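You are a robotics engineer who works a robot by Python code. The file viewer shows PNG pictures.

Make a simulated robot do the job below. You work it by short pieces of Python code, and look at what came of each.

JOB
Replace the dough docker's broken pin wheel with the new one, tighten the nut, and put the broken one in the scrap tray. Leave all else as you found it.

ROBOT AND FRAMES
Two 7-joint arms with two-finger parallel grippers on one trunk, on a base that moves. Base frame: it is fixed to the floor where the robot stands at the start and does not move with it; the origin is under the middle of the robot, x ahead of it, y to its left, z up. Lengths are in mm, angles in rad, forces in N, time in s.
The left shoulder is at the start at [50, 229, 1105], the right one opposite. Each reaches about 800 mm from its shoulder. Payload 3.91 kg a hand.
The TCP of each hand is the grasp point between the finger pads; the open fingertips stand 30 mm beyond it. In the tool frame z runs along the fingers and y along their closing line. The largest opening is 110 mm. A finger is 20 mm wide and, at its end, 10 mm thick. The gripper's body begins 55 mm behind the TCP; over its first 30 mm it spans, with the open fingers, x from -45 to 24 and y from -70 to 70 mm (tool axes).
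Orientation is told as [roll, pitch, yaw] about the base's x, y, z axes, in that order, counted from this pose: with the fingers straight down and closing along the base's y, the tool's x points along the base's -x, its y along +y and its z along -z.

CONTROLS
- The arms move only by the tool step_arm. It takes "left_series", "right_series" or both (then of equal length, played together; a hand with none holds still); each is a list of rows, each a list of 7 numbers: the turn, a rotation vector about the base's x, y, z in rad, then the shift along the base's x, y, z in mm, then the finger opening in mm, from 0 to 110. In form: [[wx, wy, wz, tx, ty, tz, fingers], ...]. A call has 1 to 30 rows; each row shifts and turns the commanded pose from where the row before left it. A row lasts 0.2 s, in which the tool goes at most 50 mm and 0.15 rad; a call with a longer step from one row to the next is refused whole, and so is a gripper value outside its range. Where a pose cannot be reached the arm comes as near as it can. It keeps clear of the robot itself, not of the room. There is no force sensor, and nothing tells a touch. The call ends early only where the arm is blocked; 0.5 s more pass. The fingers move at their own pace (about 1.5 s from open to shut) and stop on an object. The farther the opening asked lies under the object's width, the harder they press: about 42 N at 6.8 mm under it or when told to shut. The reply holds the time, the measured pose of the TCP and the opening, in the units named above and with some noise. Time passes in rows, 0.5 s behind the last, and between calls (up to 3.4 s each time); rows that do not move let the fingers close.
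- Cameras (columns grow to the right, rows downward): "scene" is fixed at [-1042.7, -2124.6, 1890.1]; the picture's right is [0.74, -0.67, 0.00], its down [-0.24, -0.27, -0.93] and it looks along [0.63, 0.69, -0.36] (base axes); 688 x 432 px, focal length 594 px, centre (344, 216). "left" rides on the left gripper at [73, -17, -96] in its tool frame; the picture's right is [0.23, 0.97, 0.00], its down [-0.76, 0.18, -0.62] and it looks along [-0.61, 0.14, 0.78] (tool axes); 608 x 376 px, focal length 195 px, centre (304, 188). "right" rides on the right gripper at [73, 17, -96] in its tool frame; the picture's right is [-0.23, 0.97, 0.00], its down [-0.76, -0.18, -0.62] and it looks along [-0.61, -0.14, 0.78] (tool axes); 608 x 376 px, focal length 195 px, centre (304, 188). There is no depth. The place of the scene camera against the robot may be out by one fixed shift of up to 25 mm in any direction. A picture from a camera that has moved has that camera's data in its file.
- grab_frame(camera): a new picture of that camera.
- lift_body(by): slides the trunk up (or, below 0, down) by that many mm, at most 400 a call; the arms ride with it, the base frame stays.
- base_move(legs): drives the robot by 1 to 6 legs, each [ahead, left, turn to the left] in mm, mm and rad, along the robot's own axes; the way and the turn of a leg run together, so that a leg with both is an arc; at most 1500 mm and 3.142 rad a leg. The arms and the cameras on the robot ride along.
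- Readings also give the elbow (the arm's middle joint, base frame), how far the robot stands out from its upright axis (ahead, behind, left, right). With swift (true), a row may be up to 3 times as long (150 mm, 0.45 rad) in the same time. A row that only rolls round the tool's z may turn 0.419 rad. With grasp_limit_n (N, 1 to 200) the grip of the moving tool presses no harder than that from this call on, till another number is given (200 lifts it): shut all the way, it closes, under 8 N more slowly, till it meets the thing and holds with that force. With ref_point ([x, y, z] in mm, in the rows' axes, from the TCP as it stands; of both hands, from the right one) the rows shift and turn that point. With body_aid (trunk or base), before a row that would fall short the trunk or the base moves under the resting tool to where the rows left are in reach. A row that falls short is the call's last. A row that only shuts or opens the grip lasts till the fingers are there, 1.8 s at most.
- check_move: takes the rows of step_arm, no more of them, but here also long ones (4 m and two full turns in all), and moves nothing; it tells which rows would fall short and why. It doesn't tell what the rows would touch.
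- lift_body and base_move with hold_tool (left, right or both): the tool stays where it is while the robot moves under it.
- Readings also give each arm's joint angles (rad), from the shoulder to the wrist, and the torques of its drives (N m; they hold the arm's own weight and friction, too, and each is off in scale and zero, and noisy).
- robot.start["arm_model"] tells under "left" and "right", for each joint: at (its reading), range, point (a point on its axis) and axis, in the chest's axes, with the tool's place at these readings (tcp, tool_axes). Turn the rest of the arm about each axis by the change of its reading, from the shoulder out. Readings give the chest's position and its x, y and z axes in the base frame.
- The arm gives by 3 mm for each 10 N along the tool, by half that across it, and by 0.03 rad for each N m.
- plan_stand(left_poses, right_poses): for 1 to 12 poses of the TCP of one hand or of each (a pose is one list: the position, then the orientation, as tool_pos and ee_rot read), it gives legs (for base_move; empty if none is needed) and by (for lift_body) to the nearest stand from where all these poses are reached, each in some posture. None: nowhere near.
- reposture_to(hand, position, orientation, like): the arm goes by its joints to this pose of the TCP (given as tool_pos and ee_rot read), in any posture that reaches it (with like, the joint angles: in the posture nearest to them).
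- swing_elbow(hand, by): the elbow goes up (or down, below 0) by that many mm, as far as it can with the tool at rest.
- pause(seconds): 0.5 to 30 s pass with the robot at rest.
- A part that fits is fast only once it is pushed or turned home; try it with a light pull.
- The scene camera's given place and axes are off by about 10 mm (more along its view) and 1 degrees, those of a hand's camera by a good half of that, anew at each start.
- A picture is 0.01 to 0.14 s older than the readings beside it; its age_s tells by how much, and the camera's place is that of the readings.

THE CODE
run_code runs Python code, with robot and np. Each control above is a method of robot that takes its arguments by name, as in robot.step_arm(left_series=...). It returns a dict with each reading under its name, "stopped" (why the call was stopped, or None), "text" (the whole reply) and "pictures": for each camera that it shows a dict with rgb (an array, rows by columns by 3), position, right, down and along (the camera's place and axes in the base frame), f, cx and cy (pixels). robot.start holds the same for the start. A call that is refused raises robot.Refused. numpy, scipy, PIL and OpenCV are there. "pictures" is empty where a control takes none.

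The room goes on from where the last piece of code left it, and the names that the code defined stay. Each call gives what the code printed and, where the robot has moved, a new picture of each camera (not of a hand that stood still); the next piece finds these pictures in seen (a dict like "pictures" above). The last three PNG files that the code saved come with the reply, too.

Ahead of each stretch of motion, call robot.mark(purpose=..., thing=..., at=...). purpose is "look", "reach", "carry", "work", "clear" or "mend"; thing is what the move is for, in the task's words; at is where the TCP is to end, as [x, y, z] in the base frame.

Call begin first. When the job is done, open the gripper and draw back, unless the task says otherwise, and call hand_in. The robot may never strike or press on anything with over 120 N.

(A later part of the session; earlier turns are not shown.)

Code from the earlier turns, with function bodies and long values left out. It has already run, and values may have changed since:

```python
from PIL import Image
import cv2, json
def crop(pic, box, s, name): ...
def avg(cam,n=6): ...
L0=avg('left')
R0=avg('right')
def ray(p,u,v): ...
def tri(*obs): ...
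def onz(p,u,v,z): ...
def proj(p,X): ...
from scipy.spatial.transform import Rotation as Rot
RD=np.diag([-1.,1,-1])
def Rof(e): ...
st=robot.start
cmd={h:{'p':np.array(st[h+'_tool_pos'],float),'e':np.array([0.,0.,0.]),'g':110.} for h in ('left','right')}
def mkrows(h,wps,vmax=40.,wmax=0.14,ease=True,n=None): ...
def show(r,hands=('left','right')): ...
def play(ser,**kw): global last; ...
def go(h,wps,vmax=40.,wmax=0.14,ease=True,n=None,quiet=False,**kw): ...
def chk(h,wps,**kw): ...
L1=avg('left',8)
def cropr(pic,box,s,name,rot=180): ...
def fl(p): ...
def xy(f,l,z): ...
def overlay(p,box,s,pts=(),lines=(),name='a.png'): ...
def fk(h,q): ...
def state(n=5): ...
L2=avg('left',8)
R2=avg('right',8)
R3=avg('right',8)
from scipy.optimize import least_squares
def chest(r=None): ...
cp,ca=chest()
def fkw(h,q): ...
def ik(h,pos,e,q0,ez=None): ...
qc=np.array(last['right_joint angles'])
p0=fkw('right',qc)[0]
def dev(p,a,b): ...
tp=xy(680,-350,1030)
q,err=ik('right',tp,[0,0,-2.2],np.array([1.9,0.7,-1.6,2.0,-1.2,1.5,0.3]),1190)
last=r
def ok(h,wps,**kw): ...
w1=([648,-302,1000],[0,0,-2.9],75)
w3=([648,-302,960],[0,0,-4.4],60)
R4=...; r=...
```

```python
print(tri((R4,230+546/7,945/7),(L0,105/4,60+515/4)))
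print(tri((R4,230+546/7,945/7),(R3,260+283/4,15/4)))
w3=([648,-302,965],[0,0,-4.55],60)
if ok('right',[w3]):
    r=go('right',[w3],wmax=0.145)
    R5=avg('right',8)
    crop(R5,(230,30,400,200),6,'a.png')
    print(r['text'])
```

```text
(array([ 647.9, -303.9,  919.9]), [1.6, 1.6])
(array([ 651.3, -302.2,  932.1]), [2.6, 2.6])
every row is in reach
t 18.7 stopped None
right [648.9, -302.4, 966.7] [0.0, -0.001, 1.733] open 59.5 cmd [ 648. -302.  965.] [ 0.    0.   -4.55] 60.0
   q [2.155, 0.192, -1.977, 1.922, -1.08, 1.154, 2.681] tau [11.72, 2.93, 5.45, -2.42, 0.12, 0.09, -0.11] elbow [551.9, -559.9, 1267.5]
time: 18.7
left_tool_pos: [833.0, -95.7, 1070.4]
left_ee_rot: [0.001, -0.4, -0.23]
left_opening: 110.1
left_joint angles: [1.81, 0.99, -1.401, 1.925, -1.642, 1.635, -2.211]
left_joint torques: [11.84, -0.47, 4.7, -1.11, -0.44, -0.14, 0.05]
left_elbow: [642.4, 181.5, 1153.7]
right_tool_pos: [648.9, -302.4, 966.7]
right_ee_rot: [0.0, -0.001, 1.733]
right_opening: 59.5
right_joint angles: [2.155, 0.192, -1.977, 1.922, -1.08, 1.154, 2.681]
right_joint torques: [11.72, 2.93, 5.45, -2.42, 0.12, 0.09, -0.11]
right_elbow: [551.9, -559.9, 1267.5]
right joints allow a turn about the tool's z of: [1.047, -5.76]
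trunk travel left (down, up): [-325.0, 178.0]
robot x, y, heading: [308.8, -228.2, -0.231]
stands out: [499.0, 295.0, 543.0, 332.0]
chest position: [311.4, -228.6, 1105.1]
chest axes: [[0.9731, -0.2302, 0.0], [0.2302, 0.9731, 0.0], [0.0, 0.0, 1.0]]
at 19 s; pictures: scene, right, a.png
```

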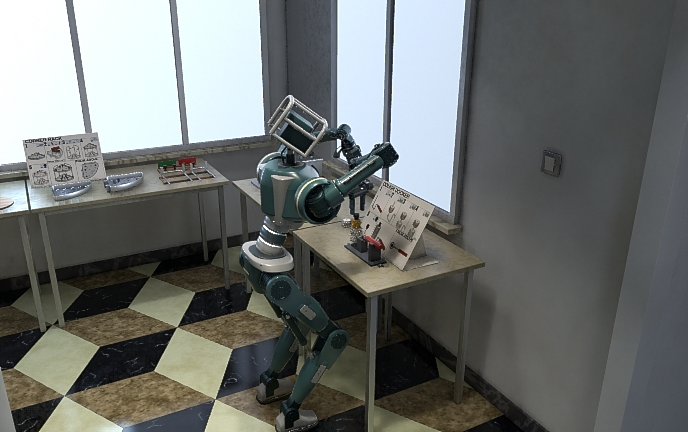

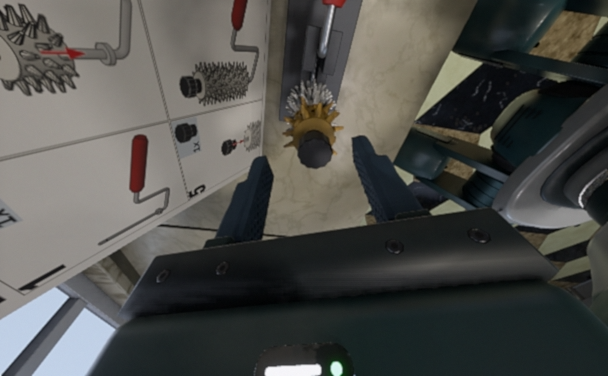

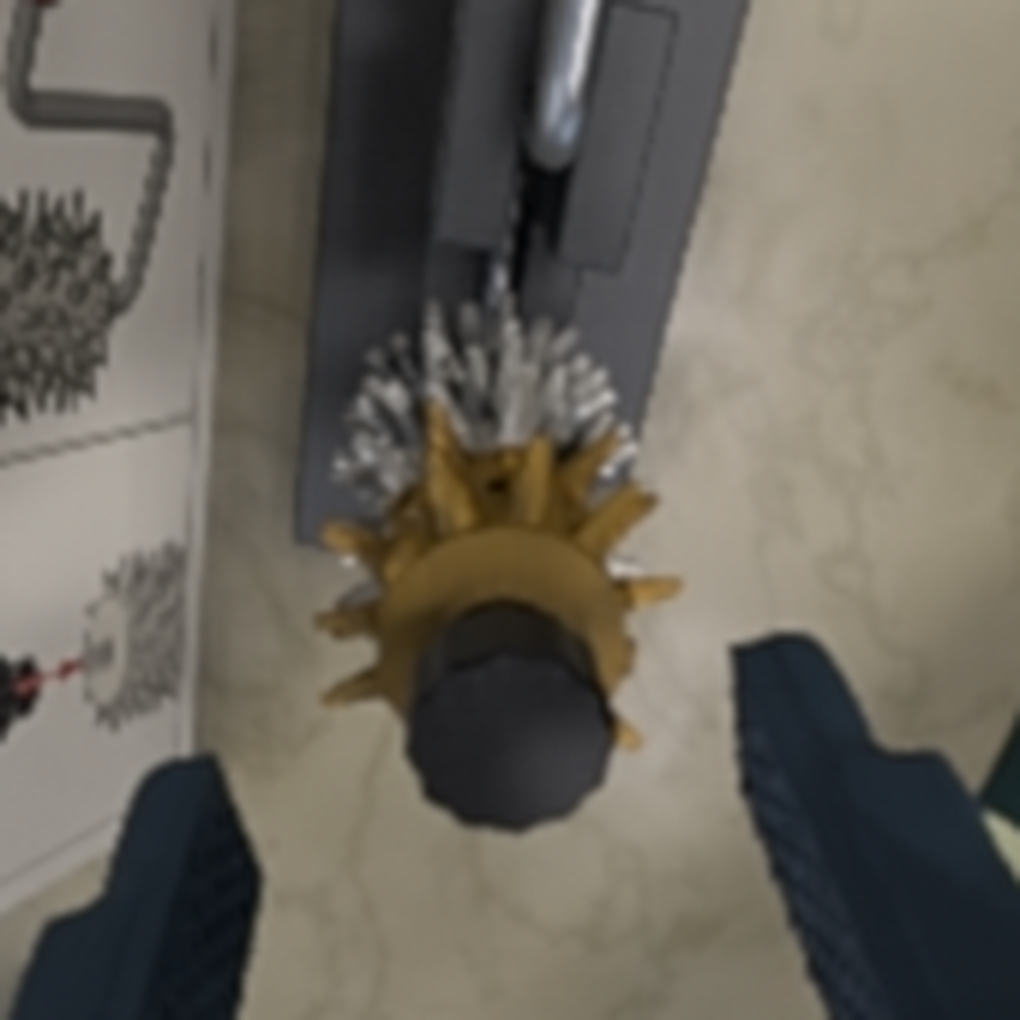

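```python
import time
PICS={'R0':R0,'R2':R2,'R3':R3,'R4':R4,'R5':R5,'L0':L0,'L1':L1,'L2':L2}
def projN(p,X):
    r=X-p['position'];z=r@p['along']
    return np.stack([p['cx']+p['f']*(r@p['right'])/z,p['cy']+p['f']*(r@p['down'])/z],-1),z
def rect(p,O,U,V,w,h,res):
    g=np.stack(np.meshgrid(np.arange(w),np.arange(h)),-1)*res
    X=O+g[...,:1]*U+g[...,1:]*V
    uv,z=projN(p,X)
    uv[z<=1]=-100
    uv=(uv-0.5).astype(np.float32)
    im=cv2.remap(p['rgb'],uv[...,0],uv[...,1],cv2.INTER_CUBIC,borderValue=0)
    return im
cO=xy(929.6,-25,1015.5);cU=xy(0,-1,0);cV=xy(-162.6,0,-261.5);cV/=np.linalg.norm(cV)
ims=[rect(PICS[k],cO,cU,cV,450,320,1.0) for k in ['R2','R3','R4','R5','L0','L1']]
Image.fromarray(np.vstack([np.hstack(ims[:3]),np.hstack(ims[3:])])).save('a.png')
tO=xy(1000,250,754);tU=xy(0,-1,0);tV=xy(-1,0,0)
ims=[rect(PICS[k],tO,tU,tV,540,330,1.5) for k in ['R0','R2','R3','R4','R5','L0','L1','L2']]
Image.fromarray(np.vstack([np.hstack(ims[:2]),np.hstack(ims[2:4]),np.hstack(ims[4:6]),np.hstack(ims[6:])])).save('b.png')
```

```text
at 19 s; pictures: a.png, b.png
```

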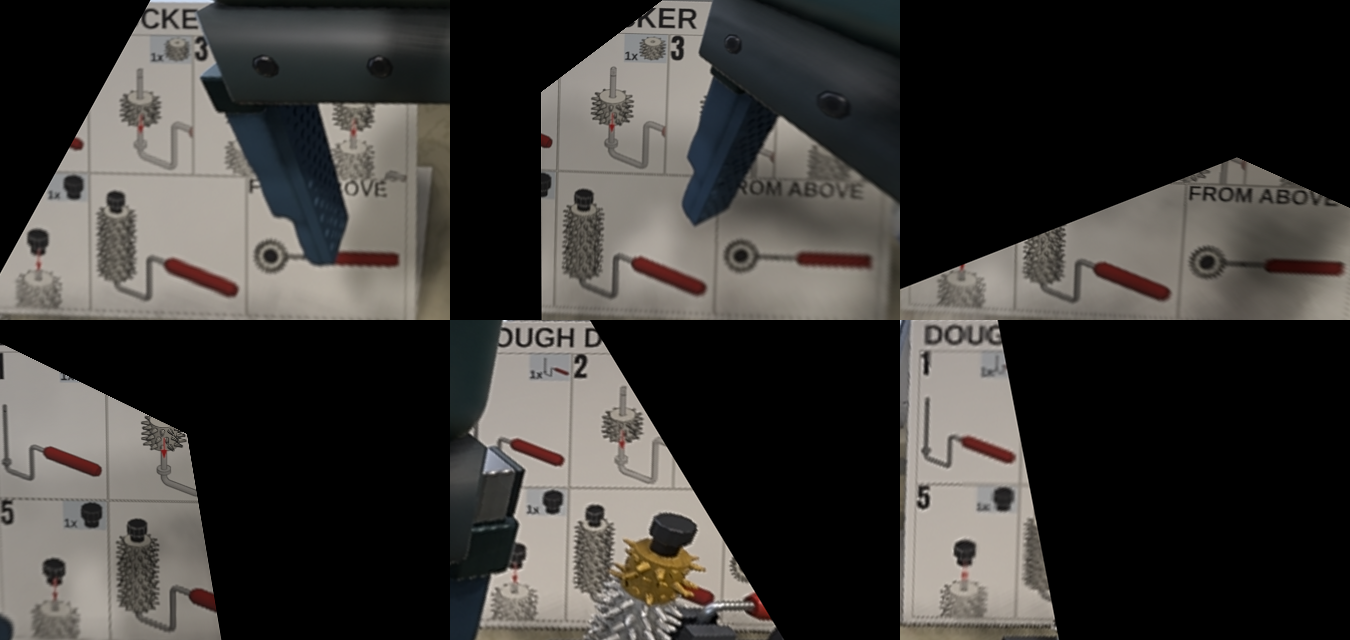

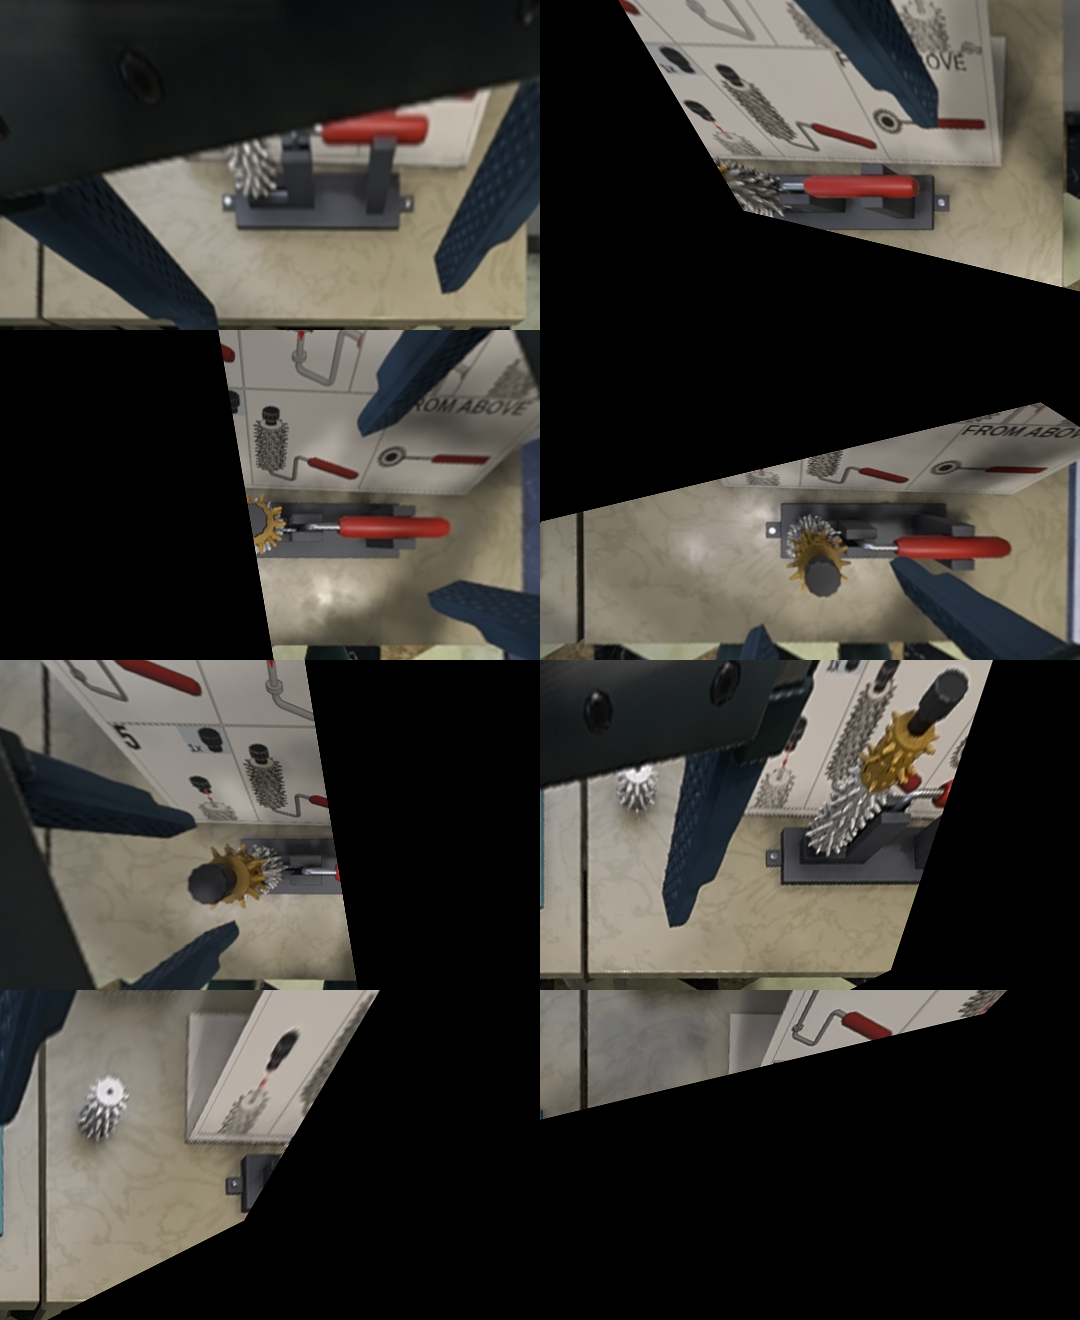

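```python
import itertools
# parameters: per-camera mount (rotvec in cam axes, shift in cam axes), per picture small pose noise, planes
def camR(p): 
    M=np.array([p['right'],p['down'],p['along']],float).T
    u,s,vt=np.linalg.svd(M);return u@vt
MOUNT={'R':np.zeros(6),'L':np.zeros(6)}
PN={}
def fix(p,m,n=None):
    Rm=camR(p);pos=np.array(p['position'],float)+Rm@m[3:6];R2_=Rm@Rot.from_rotvec(m[:3]).as_matrix()
    if n is not None:
        pos=pos+n[3:];R2_=Rot.from_rotvec(n[:3]).as_matrix()@R2_
    q=dict(p);q['position']=pos;q['right'],q['down'],q['along']=R2_.T;return q
def C(k): return fix(PICS[k],MOUNT[k[0]],PN.get(k))
PL={'card':np.zeros(3),'table':np.zeros(3)}
def plane(name,pp=None):
    pp=PL[name] if pp is None else pp
    if name=='card':
        n=np.cross(cU,cV);Rr=Rot.from_rotvec(pp[0]*cU+pp[1]*np.array([0,0,1.])).as_matrix()
        mid=cO+200*cU+150*cV+n*pp[2]
        U=Rr@cU;V=Rr@cV;return mid-200*U-150*V,U,V
    return tO+np.array([0,0,pp[2]]),tU,tV
def hit(p,uv,O,U,V):
    n=np.cross(U,V);d=p['along']+np.outer((uv[:,0]-p['cx'])/p['f'],p['right'])+np.outer((uv[:,1]-p['cy'])/p['f'],p['down'])
    t=((O-p['position'])@n)/(d@n);return p['position']+d*t[:,None]
def hp(im,s1,s2):
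    g=cv2.cvtColor(im,cv2.COLOR_RGB2GRAY).astype(np.float32);g=np.log(g+10)
    return cv2.GaussianBlur(g,(0,0),s1)-cv2.GaussianBlur(g,(0,0),s2)
def match(name,keys,search,thr):
    O,U,V=plane(name);w,h,res,hw=(450,320,1.0,16) if name=='card' else (810,490,1.0,22)
    ims={k:rect(C(k),O,U,V,w,h,res) for k in keys};G={k:hp(ims[k],1.3,5) for k in keys};OKm={}
    for k in keys:
        im=ims[k].astype(int)
        if name=='card':
            bad=(im.sum(2)==0)|((im[...,2]>im[...,0]+6)&(im.sum(2)<260))
            dark=cv2.erode((im.sum(2)<170).astype(np.uint8),np.ones((25,25)));bad|=cv2.dilate(dark,np.ones((31,31)))>0
            bad=cv2.morphologyEx(bad.astype(np.uint8),cv2.MORPH_OPEN,np.ones((5,5)))>0
            bad[:,:12]=1;bad[305:]=1
        else:
            bad=~((im[...,0]>im[...,2]+10)&(im[...,0]<im[...,1]+25)&(im[...,0]>85)&(im[...,2]>0.55*im[...,0]))
            bad[:255,275:]=1;bad[468:]=1
        OKm[k]=cv2.erode((~bad).astype(np.uint8),np.ones((2*hw+5,2*hw+5)),borderValue=0)>0
    out=[]
    for a,b in itertools.combinations(keys,2):
        both=OKm[a]&OKm[b]
        if both.sum()<20: continue
        pts=cv2.goodFeaturesToTrack(G[a],40,0.03,14,mask=both.astype(np.uint8),blockSize=15)
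        if pts is None: continue
        A_,B_=[],[]
        Gb=cv2.copyMakeBorder(G[b],search,search,search,search,cv2.BORDER_CONSTANT,value=0)
        for x,y in pts[:,0].astype(int):
            T=G[a][y-hw:y+hw+1,x-hw:x+hw+1];S=Gb[y-hw:y+hw+1+2*search,x-hw:x+hw+1+2*search]
            m=cv2.matchTemplate(S,T,cv2.TM_CCOEFF_NORMED);j,i=np.unravel_index(m.argmax(),m.shape)
            if m.max()<thr or min(i,j)==0 or max(i,j)==2*search: continue
            dx=(m[j,i+1]-m[j,i-1])/(2*(2*m[j,i]-m[j,i+1]-m[j,i-1]));dy=(m[j+1,i]-m[j-1,i])/(2*(2*m[j,i]-m[j+1,i]-m[j-1,i]))
            A_.append(O+res*(x*U+y*V));B_.append(O+res*((x+i-search+dx)*U+(y+j-search+dy)*V))
        if len(A_)>=2: out.append((name,a,b,projN(C(a),np.array(A_))[0],projN(C(b),np.array(B_))[0]))
    return out
def BA(M,extra=None,verbose=True):
    keys=sorted({k for m in M for k in m[1:3]})
    def unpack(x): return {'R':x[:6],'L':x[6:12]},{'card':x[12:15],'table':x[15:18]},{k:x[18+6*i:24+6*i] for i,k in enumerate(keys)}
    def res(x,rep=False):
        mo,pl,pn=unpack(x);cs={k:fix(PICS[k],mo[k[0]],pn[k]) for k in keys};o=[]
        for name,a,b,ua,ub in M:
            P_=plane(name,pl[name]);Xa=hit(cs[a],ua,*P_);Xb=hit(cs[b],ub,*P_)
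            e=np.r_[(projN(cs[b],Xa)[0]-ub).ravel(),(projN(cs[a],Xb)[0]-ua).ravel()]
            if rep: print(name,a,b,len(ua),np.median(np.abs(e)).round(2),end=' | ')
            e=e/0.5;o.append(np.sign(e)*np.sqrt(2*np.log1p(e*e/2))*0.6)
        for c in 'RL': o.append(mo[c]/np.r_[[0.01]*3,[5]*3])
        for k in keys: o.append(pn[k]/(np.r_[[0.002]*3,[1.5]*3] if k in('R0','L0','L1') else np.r_[[0.0012]*3,[0.4]*3]))
        o.append(pl['table'][:2]);o.append(pl['card']/[0.1,0.1,30])
        if extra: o.append(extra(mo,cs))
        return np.concatenate(o)
    x0=np.r_[MOUNT['R'],MOUNT['L'],PL['card'],PL['table'],np.concatenate([PN.get(k,np.zeros(6)) for k in keys])]
    sc=np.r_[np.tile(np.r_[[0.005]*3,[1]*3],2),0.005,0.005,1,1,1,1,np.tile(np.r_[[0.005]*3,[1]*3],len(keys))]
    s=least_squares(res,x0,x_scale=sc,max_nfev=40)
    mo,pl,pn=unpack(s.x);MOUNT.update(mo);PL.update(pl);PN.update(pn)
    sd=np.sqrt(np.diag(np.linalg.inv(s.jac.T@s.jac)))
    if verbose: res(s.x,True);print()
    np.set_printoptions(suppress=True,precision=4,linewidth=160)
    print('R',mo['R'],sd[:6]);print('L',mo['L'],sd[6:12]);print(pl,sd[17])
t=time.time()
CK=['R2','R3','R4','R5','L0','L1','L2'];TK=['R0','R2','R3','R4','R5','L0','L1','L2']
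M=match('card',CK,26,0.75)+match('table',TK,12,0.55);BA(M)
M=match('card',CK,8,0.75)+match('table',TK,5,0.55);BA(M)
print(time.time()-t)
for k in PN: print(k,PN[k])
```

```text
card R2 R3 17 0.07 | card R2 R5 16 0.09 | card R2 L0 2 16.77 | card R2 L1 2 1.11 | card R3 R4 7 0.08 | card R3 R5 11 0.1 | card R3 L0 12 0.1 | card R4 R5 5 0.16 | card R4 L0 2 0.07 | card R5 L0 12 0.21 | card R5 L1 7 0.12 | card L0 L1 4 0.07 | card L0 L2 8 0.1 | card L1 L2 3 0.11 | table R0 R2 3 0.09 | table R0 R3 6 0.16 | table R0 R4 19 0.16 | table R0 R5 12 0.14 | table R0 L0 33 0.09 | table R0 L1 9 0.13 | table R2 R3 12 0.07 | table R2 R4 12 0.1 | table R3 R4 8 0.07 | table R3 L0 3 3.19 | table R4 R5 33 0.11 | table R4 L0 35 0.09 | table R4 L1 31 0.17 | table R5 L0 12 0.12 | table L0 L1 25 0.05 | 
R [-0.0137  0.0089 -0.0045 -6.4066 -0.4503  1.6953] [0.0009 0.0014 0.0016 0.3978 1.7675 2.1983]
L [ -0.0024   0.002   -0.003    4.4819  -2.9166 -10.0845] [0.0022 0.0023 0.0021 1.2516 2.4713 1.7602]
{'card': array([  0.034,  -0.02 , -19.988]), 'table': array([-0.    , -0.    ,  3.4572])} 2.97846538258177
card R2 R3 21 0.05 | card R2 R4 8 0.04 | card R2 R5 14 0.05 | card R2 L0 12 0.05 | card R2 L1 3 0.02 | card R3 R4 12 0.04 | card R3 R5 11 0.07 | card R3 L0 12 0.04 | card R4 R5 5 0.02 | card R4 L0 2 0.08 | card R5 L0 13 0.04 | card R5 L1 8 0.05 | card L0 L1 4 0.04 | card L0 L2 8 0.04 | card L1 L2 4 0.06 | table R0 R3 6 0.16 | table R0 R4 18 0.14 | table R0 R5 14 0.09 | table R0 L0 37 0.07 | table R0 L1 7 0.12 | table R2 R3 11 0.05 | table R2 R4 8 0.04 | table R3 R4 7 0.06 | table R3 R5 4 0.25 | table R4 R5 32 0.07 | table R4 L0 35 0.07 | table R4 L1 29 0.16 | table R5 L0 23 0.06 | table R5 L1 33 0.06 | table L0 L1 23 0.03 | 
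R [-0.0134  0.0087 -0.0042 -6.4177 -0.2858  1.6354] [0.0009 0.0014 0.0016 0.3919 1.7597 2.1902]
L [ -0.0032   0.0025  -0.003    4.2639  -2.9423 -10.4309] [0.0021 0.0023 0.0021 1.2258 2.4597 1.7433]
{'card': array([  0.0335,  -0.02  , -20.0276]), 'table': array([-0.    ,  0.    ,  3.6451])} 2.9628150256337302
21.99609923362732
L0 [ 0.0002  0.0003  0.0003  0.0608  0.2937 -0.7079]
L1 [ 0.0001 -0.0006 -0.0001 -0.777  -0.3522  0.4738]
L2 [-0.      0.0001 -0.     -0.0352  0.0264  0.0244]
R0 [-0.0003  0.0014  0.0014 -0.6797 -0.567  -0.4577]
R2 [-0.0005  0.0016  0.0001 -0.232   0.0357 -0.3888]
R3 [-0.0009 -0.0002  0.0015  0.123   0.0169 -0.053 ]
R4 [-0.0015 -0.     -0.0006 -0.0568 -0.248   0.0468]
R5 [ 0.0009 -0.0004 -0.0014  0.3033  0.2128  0.4181]
at 19 s; pictures: none, as the robot has not moved
```

```python
CAMT={'R':dict(position=np.array([73,17,-96.]),right=np.array([-0.23,0.97,0]),down=np.array([-0.76,-0.18,-0.62]),along=np.array([-0.61,-0.14,0.78])),
      'L':dict(position=np.array([73,-17,-96.]),right=np.array([0.23,0.97,0]),down=np.array([-0.76,0.18,-0.62]),along=np.array([-0.61,0.14,0.78]))}
# precise nominal mounts from the start readings
for c,k,h in (('R','R0','right'),('L','L0','left')):
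    Rt=Rof(st[h+'_ee_rot']);p=PICS[k]
    print(c,Rt.T@(p['position']-st[h+'_tool_pos']),Rt.T@p['right'],Rt.T@p['down'],Rt.T@p['along'])
a_=np.array([0.2285,0.9735,0]);al=np.array([-0.6077,0.1426,0.7813]);dn=np.cross(al,a_)
CAMT['L'].update(right=a_,along=al,down=dn,position=np.array([73.,-17.2,-96.3]))
mir=np.array([1,-1,1]);CAMT['R'].update(right=-a_*mir,along=al*mir,down=dn*mir,position=np.array([73.,17.2,-96.3]))
def CT(k):
    p=dict(PICS[k]);p.update(CAMT[k[0]]);return fix(p,MOUNT[k[0]])
print(CT('R5')['position'],CT('L0')['position'])
def ov(p,box,s,pts=(),lines=(),gain=1.):
    im=Image.fromarray(np.clip(p['rgb'].astype(float)*gain,0,255).astype(np.uint8)).crop(box); im=np.array(im.resize((int(im.width*s),int(im.height*s)),Image.BICUBIC))
    def T(X):
        uv=proj(p,X); return (int(round(((uv[0]-box[0])*s-.5)*16)),int(round(((uv[1]-box[1])*s-.5)*16)))
    for X in pts: cv2.circle(im,T(X),36,(255,0,0),-1,cv2.LINE_AA,4)
    for l in lines:
        for a,b in zip(l[:-1],l[1:]): cv2.line(im,T(a),T(b),(0,255,0),1,cv2.LINE_AA,4)
    return im
def fing(o): return [[[10,s*o/2,0],[10,s*o/2,30],[-10,s*o/2,30],[-10,s*o/2,0]] for s in(-1,1)]+[[[10,s*o/2,30],[10,s*(o/2+10),30]] for s in (-1,1)]
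ims=[ov(CT(k),(200,115,430,215),5,lines=fing(o),pts=[[0,0,0],[0,0,30]],gain=1.8) for k,o in (('R5',59.5),('R2',110.3),('L2',110.1))]
Image.fromarray(np.vstack(ims)).save('a.png')
print(tri((C('R4'),230+546/7,945/7),(C('R5'),230+511/6,30+742/6),(C('L0'),105/4,60+515/4)))
```

```text
R [ 72.7183  18.1316 -95.7182] [-0.2283  0.9736 -0.0023] [-0.7608 -0.1799 -0.6236] [-0.6074 -0.1407  0.7818]
L [ 73.0824 -17.6731 -97.1   ] [0.2275 0.9738 0.0007] [-0.761   0.1782 -0.6239] [-0.6076  0.1414  0.7815]
[ 73.69    10.7699 -94.8438] [  82.5508  -15.0618 -102.6127]
(array([ 644.4, -300.4,  924. ]), [0.9, 1.0, 1.5])
at 19 s; pictures: a.png
```

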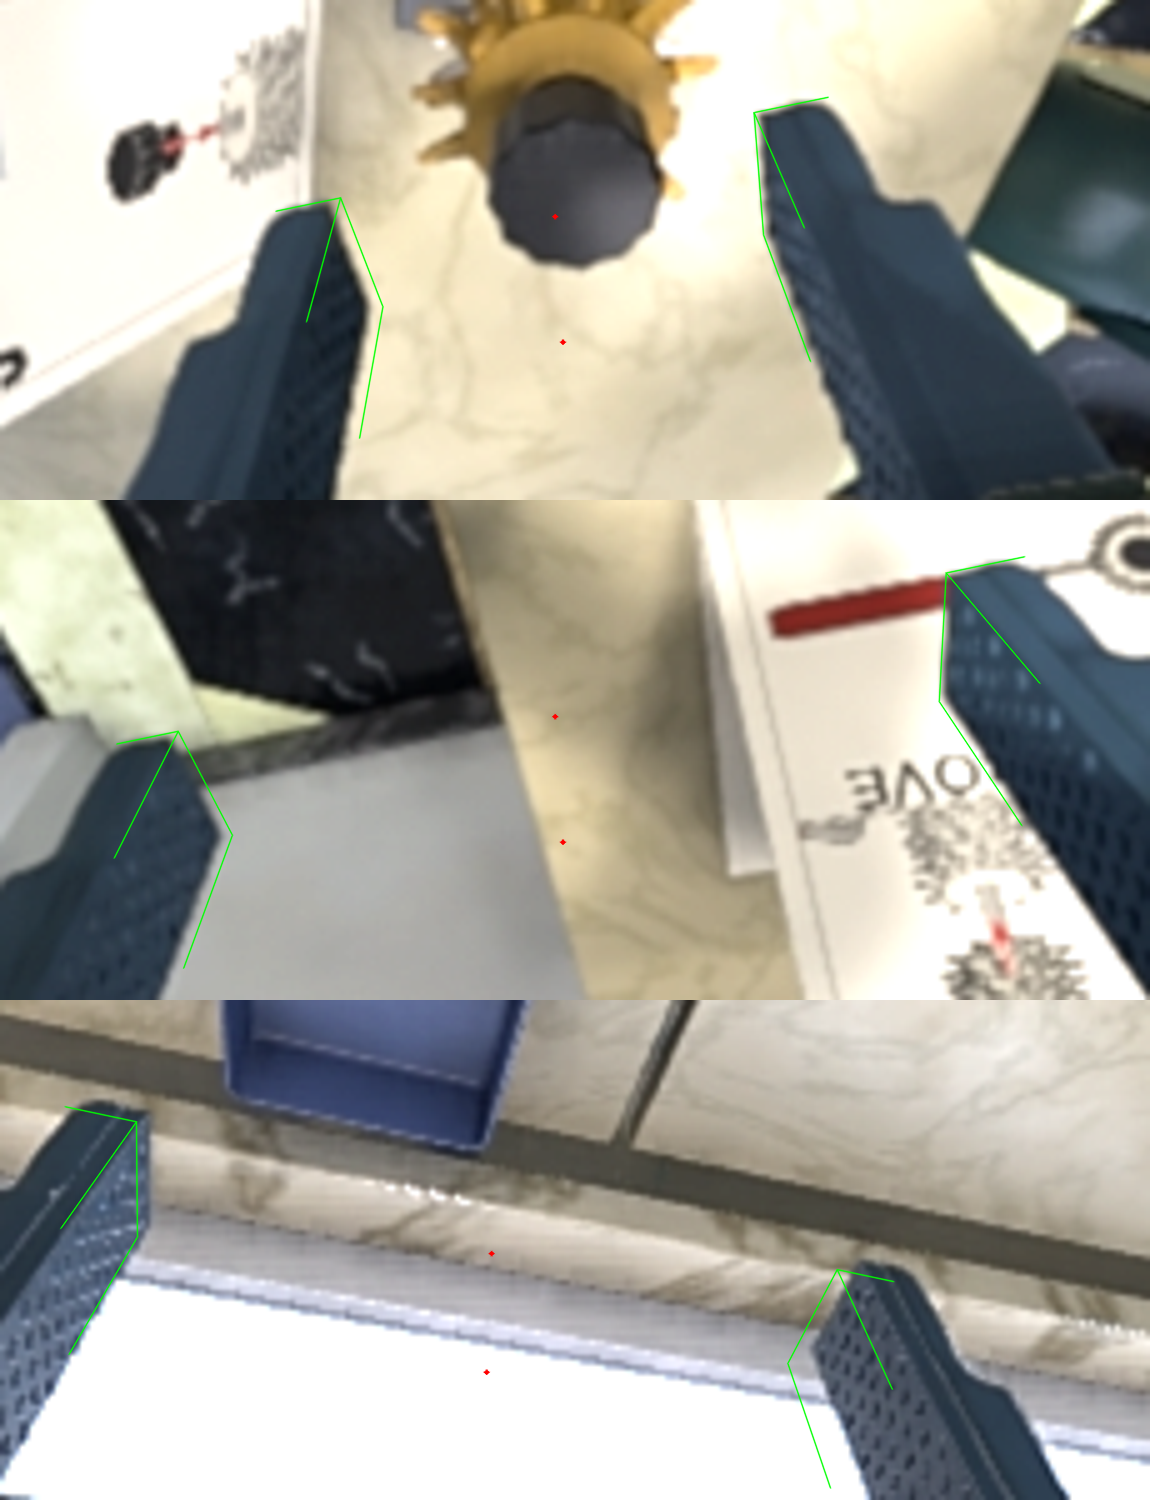

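```python
def tile(p,c,hw=16,s=10,gain=1.8):
    box=(c[0]-hw,c[1]-hw-2,c[0]+hw,c[1]+hw+2)
    im=ov(p,box,s,gain=gain)
    for i in range(0,2*hw+5):
        if (box[0]+i)%5==0: cv2.line(im,(i*s,0),(i*s,8),(255,0,0),1);cv2.putText(im,str(box[0]+i),(i*s-12,20),0,0.35,(255,0,0),1)
        if (box[1]+i)%5==0: cv2.line(im,(0,i*s),(8,i*s),(255,0,0),1);cv2.putText(im,str(box[1]+i),(10,i*s+4),0,0.35,(255,0,0),1)
    return im
# sub-pixel silhouette fit of the fingers
def sample(img,uv):
    from scipy.ndimage import map_coordinates
    return map_coordinates(img,[uv[...,1]-.5,uv[...,0]-.5],order=3,mode='nearest')
def edgepts(p,a,b,n=8,rng=3.,t0=0.2,t1=0.8,sign=0):
    g=cv2.cvtColor(p['rgb'],cv2.COLOR_RGB2GRAY).astype(float)
    a=np.array(a,float);b=np.array(b,float);d=(b-a)/np.linalg.norm(b-a);nn=np.array([-d[1],d[0]])
    s=np.arange(-rng,rng+.01,0.1);o=[]
    for t in np.linspace(t0,t1,n):
        c=a+(b-a)*t;v=sample(g,c+s[:,None]*nn);gr=np.gradient(v);gr=np.abs(gr) if sign==0 else gr*sign
        o.append(c+s[gr.argmax()]*nn)
    return np.array(o)
rows_=[]
for k,cs in (('R5',[(270,166),(352,150)]),('R2',[(239,172),(390,142)]),('R4',[(258,168),(366,146)]),('L2',[(229,148),(368,176)])):
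    rows_.append(np.vstack([tile(PICS[k],c) for c in cs]))
Image.fromarray(np.hstack(rows_)).save('a.png')
```

```text
at 19 s; pictures: a.png
```

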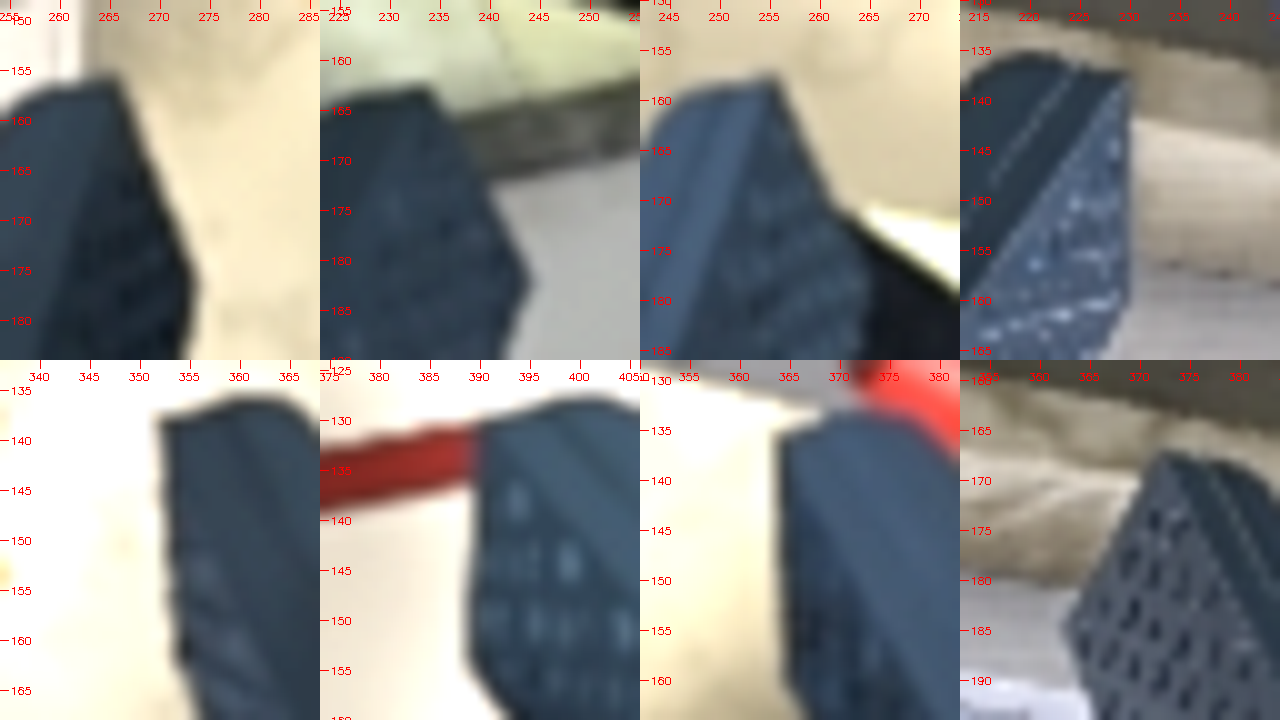

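```python
FO=[('R',59.6,[(265.8,155.5),(273.9,176.0),(351.6,137.8),(353.2,162.2)]),
    ('R',110.3,[(233.8,162.3),(244.3,182.2),(389.6,130.2),(388.4,154.0)]),
    ('R',75.2,[(255.5,157.3),(265.0,177.8),(363.6,135.3),(364.0,159.8)]),
    ('L',110.1,[(230.0,137.3),(230.0,160.5),(372.1,166.9),(362.2,184.8)])]
def ctm(c,m):
    p=dict(f=195.,cx=304.,cy=188.);p.update(CAMT[c]);return fix(p,m)
FG=np.array([0.7,10,30.])
def fres(mo,fg):
    o=[]
    for c,op,uv in FO:
        y=op/2+fg[0];X=np.array([[fg[1],-y,fg[2]],[-fg[1],-y,fg[2]],[fg[1],y,fg[2]],[-fg[1],y,fg[2]]])
        o.append((projN(ctm(c,mo[c]),X)[0]-uv).ravel())
    return np.concatenate(o)
def extra(mo,cs):
    # finger shape solved linearly inside
    r0=fres(mo,FG);J=np.array([(fres(mo,FG+0.1*e)-r0)/0.1 for e in np.eye(3)]).T
    W=np.diag([1/1.5,1/1.,1/0.5]);pr=W@(FG-[0,10,30])
    A_=np.vstack([J/0.4,W]);b=np.r_[r0/0.4,pr];d=np.linalg.lstsq(A_,-b,rcond=None)[0]
    extra.fg=FG+d;return b+A_@d
BA(M,extra,verbose=False);print(extra.fg,fres(MOUNT,extra.fg).round(1))
print(CT('R5')['position'],CT('L0')['position'])
for k in PN: print(k,PN[k])
def circ(c,r,n=48,ph=0): 
    a=np.linspace(0,2*np.pi,n+1)+ph;return np.c_[c[0]+r*np.cos(a),c[1]+r*np.sin(a),np.full(n+1,c[2])]
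x,_=tri((C('R4'),230+546/7,945/7),(C('R5'),230+511/6,30+742/6),(C('L0'),105/4,60+515/4));print(x,_)
def views(keys,X,lines,hw=45,s=7,gain=1.5,name='a.png',pts=()):
    o=[]
    for k in keys:
        c=C(k) if isinstance(k,str) else k
        u,v=proj(c,X).astype(int);o.append(ov(c,(u-hw,v-hw,u+hw,v+hw),s,lines=lines,gain=gain,pts=pts))
    if len(o)==4: im=np.vstack([np.hstack(o[:2]),np.hstack(o[2:])])
    else: im=np.hstack(o)
    Image.fromarray(im).save(name)
views(['R3','R4','R5','L0'],x-[0,0,15],[circ(x,13.5)])
```

```text
R [-0.0137  0.0071 -0.0031 -5.5602 -0.3075  1.1931] [0.0009 0.0011 0.001  0.1877 0.3372 0.5284]
L [ -0.0033   0.0034   0.0017   1.0902  -1.1157 -10.9255] [0.002  0.0018 0.0014 0.3538 0.446  0.6201]
{'card': array([  0.0338,  -0.0217, -20.9555]), 'table': array([0.    , 0.    , 5.4471])} 0.7342861577632573
[ 1.157   9.6714 29.8922] [ 0.1 -0.   0.4  0.4 -0.1 -0.1  0.1 -0.9 -0.1 -0.2  0.1 -0.1  0.2 -0.4  0.1  0.6  0.3  0.3 -0.1  0.4 -0.5  0.  -0.  -0.5 -0.2  0.2 -0.1 -0.6 -0.1  0.2  0.1
  0.5]
[ 73.7793  11.6716 -95.1759] [  80.7369  -17.896  -104.1394]
L0 [-0.0013 -0.      0.0021 -0.1584  1.1423 -0.9977]
L1 [-0.0011 -0.0011  0.0003 -0.4806 -0.1858  0.749 ]
L2 [ 0.0011  0.0008  0.0002 -0.1105  0.3036 -0.4186]
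R0 [-0.0002  0.0008  0.0011  0.5028 -0.8698 -0.4121]
R2 [-0.0001  0.0015  0.     -0.2841  0.1414 -0.3542]
R3 [-0.0013  0.0003  0.001  -0.1517 -0.4228 -0.1167]
R4 [-0.0016  0.0004 -0.0009 -0.2072 -0.1936  0.1936]
R5 [ 0.0009 -0.001  -0.0017  0.7663  0.1644  0.741 ]
[ 644.5 -301.   925.2] [1.1, 1.0, 1.6]
at 19 s; pictures: a.png
```

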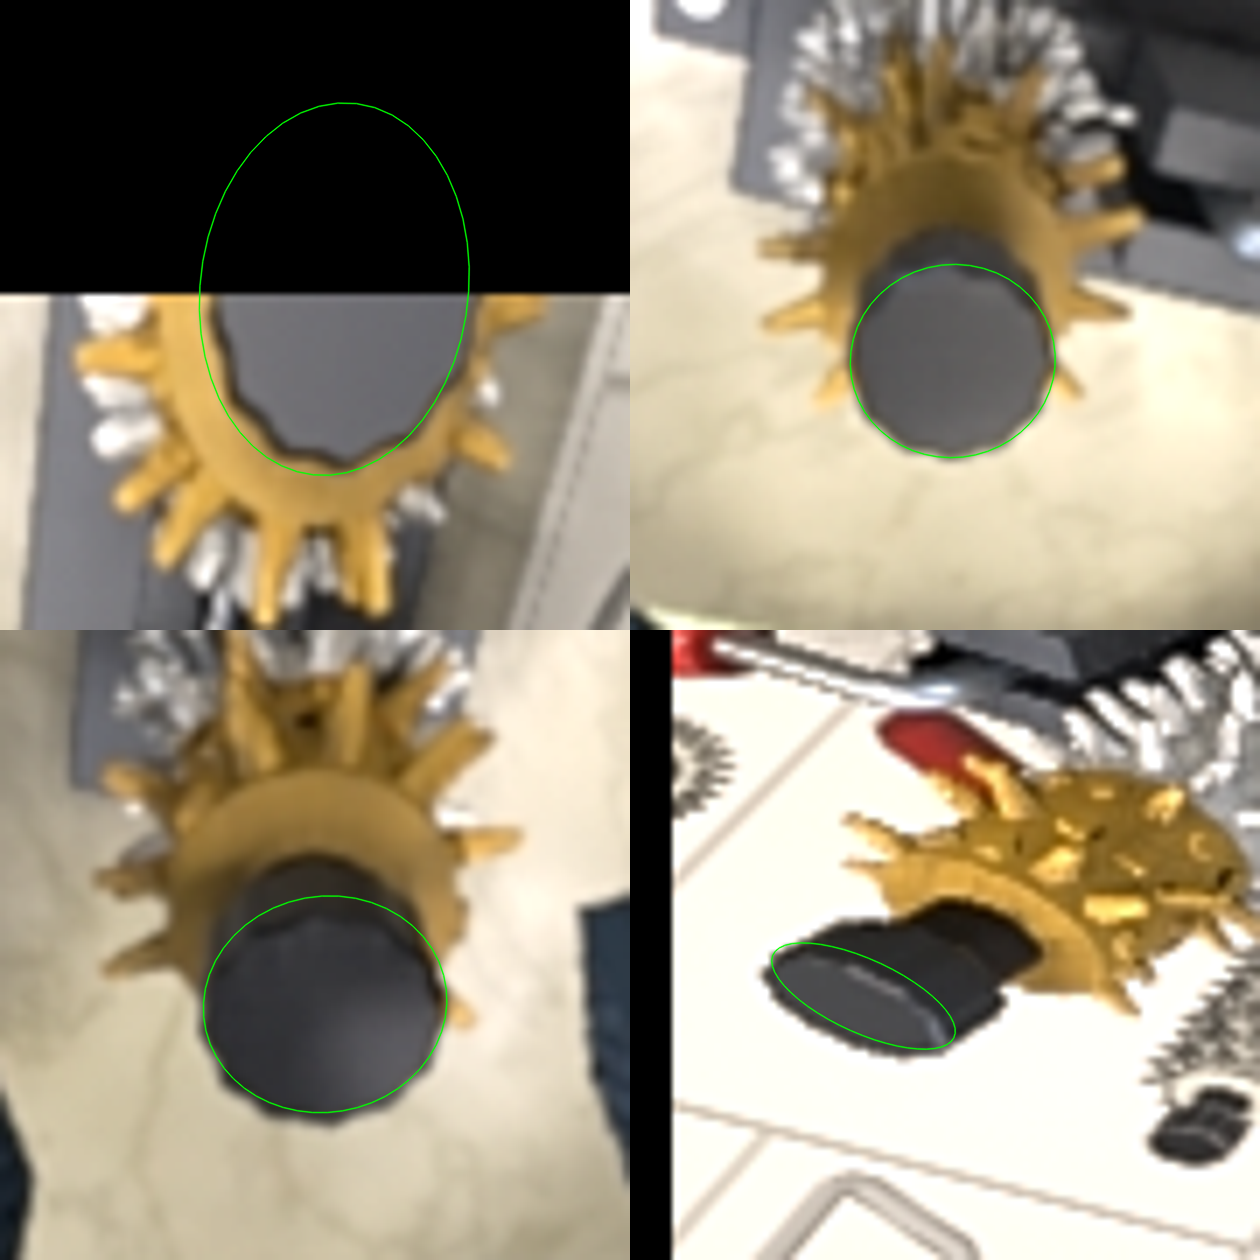

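```python
def circ_edges(c,X,r,angs,chan,rng=2.5,sign=1):
    """edge points in picture c near circle (X,r); sign>0: chan rises outward"""
    img=chan(c['rgb'].astype(float));o=[]
    s=np.arange(-rng,rng+.01,0.1)
    for a in angs:
        dv=np.array([np.cos(a),np.sin(a),0]);P_=X+(r+s[:,None])*dv
        uv,_=projN(c,P_)
        if uv[:,1].min()<1: continue
        v=sample(img,uv);gr=np.gradient(v)*sign;i=gr.argmax()
        if 0<i<len(s)-1: o.append(uv[i])
    return np.array(o)
def circ_fit(obs,x0,fixz=None):
    def res(x):
        z=x[2] if fixz is None else fixz
        o=[]
        for c,uv in obs:
            X=hit(c,uv,np.array([0,0,z]),np.array([1.,0,0]),np.array([0,1.,0]));o.append(np.linalg.norm(X[:,:2]-x[:2],axis=1)-x[3])
        return np.concatenate(o+[[1e-3*(x[2]-x0[2])]])
    s=least_squares(res,x0,loss='soft_l1',f_scale=0.4);return s.x,np.std(s.fun)
gray=lambda a:a.mean(2)
red=lambda a:a[...,0]
X=np.array([645.2,-301,927.5,13.2])
for it in range(2):
    obs=[]
    for k in ['R3','R4','R5','L0']:
        c=C(k);d=X[:3]-c['position'];az=np.arctan2(d[1],d[0])
        span=np.pi if k=='R3' else 1.5
        obs.append((c,circ_edges(c,X[:3],X[3],az+np.linspace(-span,span,60),red,rng=2.5 if k!='L0' else 5)))
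    X,sd=circ_fit(obs,X);print(X,sd)
print('R only',circ_fit(obs[:3],X))
NUT=X.copy()
W=np.array([X[0],X[1],902,19.5])
for it in range(3):
    obs=[]
    for k in ['R3','R4','R5']:
        c=C(k);d=W[:3]-c['position'];az=np.arctan2(d[1],d[0])
        if k=='R5': obs.append((c,circ_edges(c,W[:3],W[3],az+np.pi+np.linspace(-1.2,1.2,40),red,sign=-1)))
        obs.append((c,circ_edges(c,W[:3],W[3],az+np.pi+np.r_[np.linspace(-2.2,-1.5,20),np.linspace(1.5,2.2,20)],lambda a:a[...,2],sign=1)))
    W,sd=circ_fit([o for o in obs if len(o[1])],W);print(W,sd)
views(['R3','R4','R5','L0'],X[:3]-[0,0,15],[circ(X,X[3]),circ(X[:3]-[0,0,13],X[3]),circ([X[0],X[1],W[2]],W[3]),circ([X[0],X[1],W[2]-36],W[3])])
```

```text
[ 645.1481 -300.8542  928.0076   12.9951] 0.37636137132868236
[ 645.1475 -300.8506  927.9948   12.9996] 0.37969496977204414
R only (array([ 645.1133, -300.7293,  927.3558,   13.2135]), np.float64(0.3424441426905006))
[ 645.3837 -301.2196  903.2252   18.7679] 1.1106226122399925
[ 645.1669 -301.2595  903.2135   18.6386] 0.9780454407255371
[ 645.073  -301.2517  903.1791   18.6027] 1.0008492290799897
at 19 s; pictures: a.png
```

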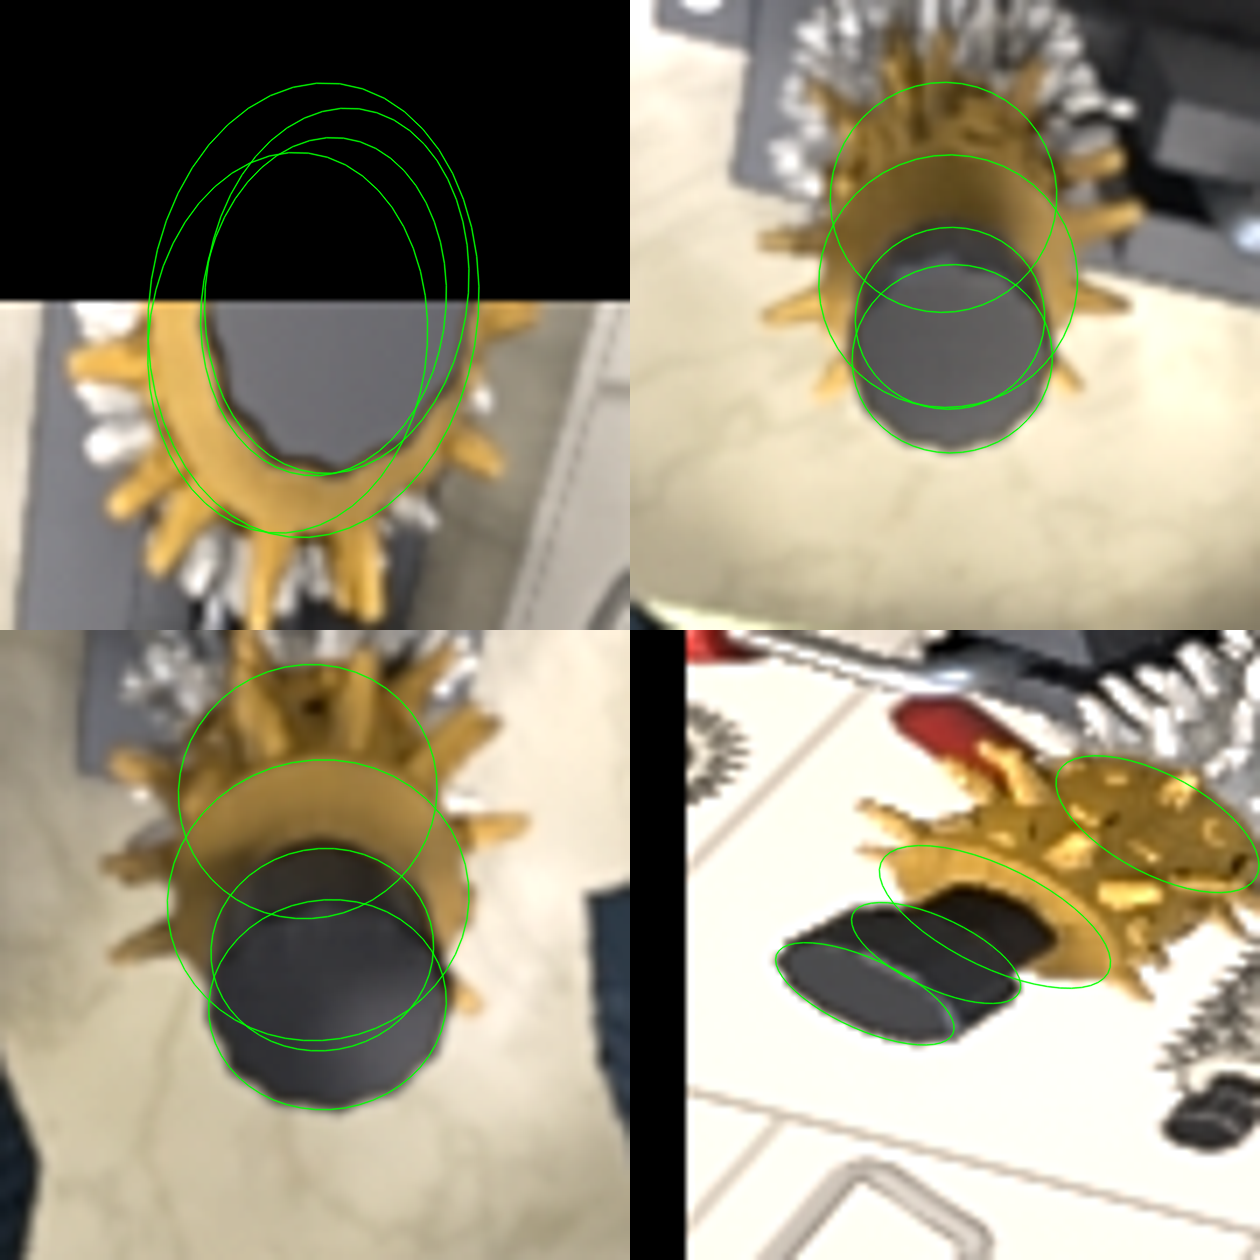

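```python
def flutes(c,X,span=1.7):
    d=X[:3]-c['position'];az=np.arctan2(d[1],d[0])
    uv=circ_edges(c,X[:3],X[3],az+np.linspace(-span,span,200),red)
    P_=hit(c,uv,np.array([0,0,X[2]]),np.array([1.,0,0]),np.array([0,1.,0]))[:,:2]-X[:2]
    a=np.arctan2(P_[:,1],P_[:,0]);r=np.linalg.norm(P_,axis=1);o=[]
    for n in (8,10,12,14,16):
        A_=np.c_[np.ones(len(a)),np.cos(a),np.sin(a),np.cos(n*a),np.sin(n*a)];s=np.linalg.lstsq(A_,r,rcond=None)[0]
        o.append((n,round(np.hypot(s[3],s[4]),2),round(np.arctan2(s[4],s[3])/n,3)))
    return o
for k in ('R3','R4','R5'): print(k,flutes(C(k),NUT))
```

```text
R3 [(8, np.float64(0.31), np.float64(-0.365)), (10, np.float64(0.31), np.float64(0.218)), (12, np.float64(0.36), np.float64(0.085)), (14, np.float64(0.32), np.float64(-0.009)), (16, np.float64(0.17), np.float64(-0.082))]
R4 [(8, np.float64(0.04), np.float64(0.148)), (10, np.float64(0.02), np.float64(0.005)), (12, np.float64(0.31), np.float64(0.04)), (14, np.float64(0.04), np.float64(-0.187)), (16, np.float64(0.05), np.float64(0.051))]
R5 [(8, np.float64(0.08), np.float64(-0.003)), (10, np.float64(0.05), np.float64(-0.035)), (12, np.float64(0.34), np.float64(0.054)), (14, np.float64(0.04), np.float64(0.015)), (16, np.float64(0.02), np.float64(-0.012))]
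at 19 s; pictures: none, as the robot has not moved
```

```python
AX=np.array([645.15,-300.85])
robot.mark(purpose='reach',thing="dough docker's nut",at=[645.2,-300.9,939])
r=go('right',[([AX[0],AX[1],938.5],[0,0,-4.395],38)],vmax=10)
def shot(name,cam,n=6):
    PICS[name]=avg(cam,n);return C(name)
c=shot('R6','right')
def toolpose(name):
    p=PICS[name];T=CAMT[name[0]];Rt=camR(p)@camR(T).T
    return p['position']-Rt@T['position'],Rt
tp,Rt=toolpose('R6');print(tp,Rot.from_matrix(Rt@RD).as_euler('xyz'))
def nutfit(name,X0,rng=2.5):
    c=C(name);X=np.array(X0,float)
    for it in range(2):
        d=X[:3]-c['position'];az=np.arctan2(d[1],d[0])
        uv=circ_edges(c,X[:3],X[3],az+np.linspace(-1.4,1.4,80),red,rng=rng)
        X,sd=circ_fit([(c,uv)],X,fixz=X0[2]);X[2]=X0[2]
    return X,sd
X,sd=nutfit('R6',NUT);print(X,sd,'in tool',Rt.T@(X[:3]-tp))
views(['R6'],NUT[:3],[circ(NUT,NUT[3])],hw=60,s=8)
```

```text
t 19.8 stopped None
right [645.0, -301.1, 938.7] [0.001, 0.0, 1.886] open 37.8 cmd [ 645.2 -300.8  938.5] [ 0.     0.    -4.395] 38.0
   q [2.1, 0.178, -2.0, 1.944, -1.155, 1.117, 2.576] tau [11.66, 2.11, 5.42, -2.13, 0.05, -0.02, -0.11] elbow [559.3, -561.1, 1255.9]
[ 647.1652 -299.7646  937.5714] [0.0002 0.0031 1.8877]
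[ 646.6188 -300.1241  927.9948   13.0832] 0.23649738933360148 in tool [0.1417 0.6292 9.5772]
at 20 s; pictures: scene, right, a.png
```

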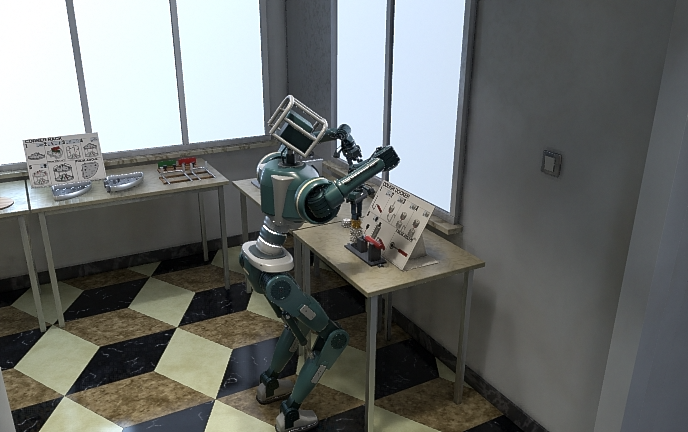

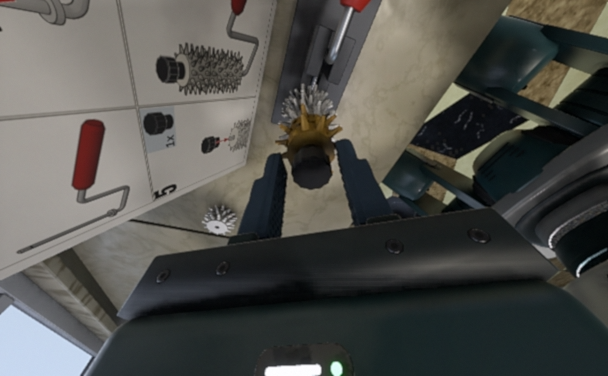

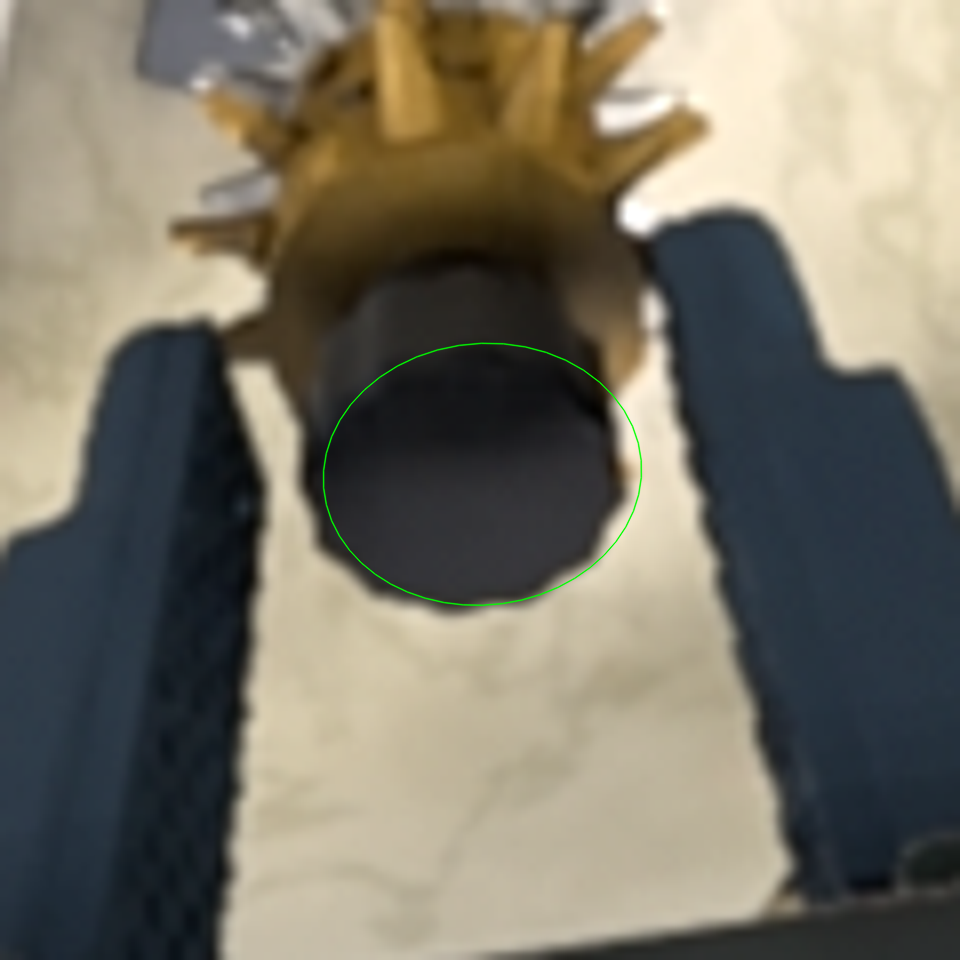

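```python
def tpose(p,c):
    T=CAMT[c];Rt=camR(p)@camR(T).T
    return p['position']-Rt@T['position'],Rt
for p in [r['pictures']['right'],seen['right']]+[robot.grab_frame(camera='right')['pictures']['right'] for i in range(6)]:
    tp,Rt=tpose(p,'R');print(p['position'],tp,Rot.from_matrix(Rt@RD).as_euler('xyz'),p['age_s'])
for k in ('R0','R2','R3','R4','R5','R6','L0','L1','L2'):
    tp,Rt=toolpose(k);print(k,tp,Rot.from_matrix(Rt@RD).as_euler('xyz'))
cp,ca=chest();CA=ca.T;print(cp,last['robot x, y, heading'],fkw('right',last['right_joint angles'])[0])
```

```text
Traceback (most recent call last):
  File "code26", line 5, in <module>
    for p in [r['pictures']['right'],seen['right']]+[robot.grab_frame(camera='right')['pictures']['right'] for i in range(6)]:
              ~~~~~~~~~~~~~^^^^^^^^^
KeyError: 'right'
at 20 s; pictures: none, as the robot has not moved
```

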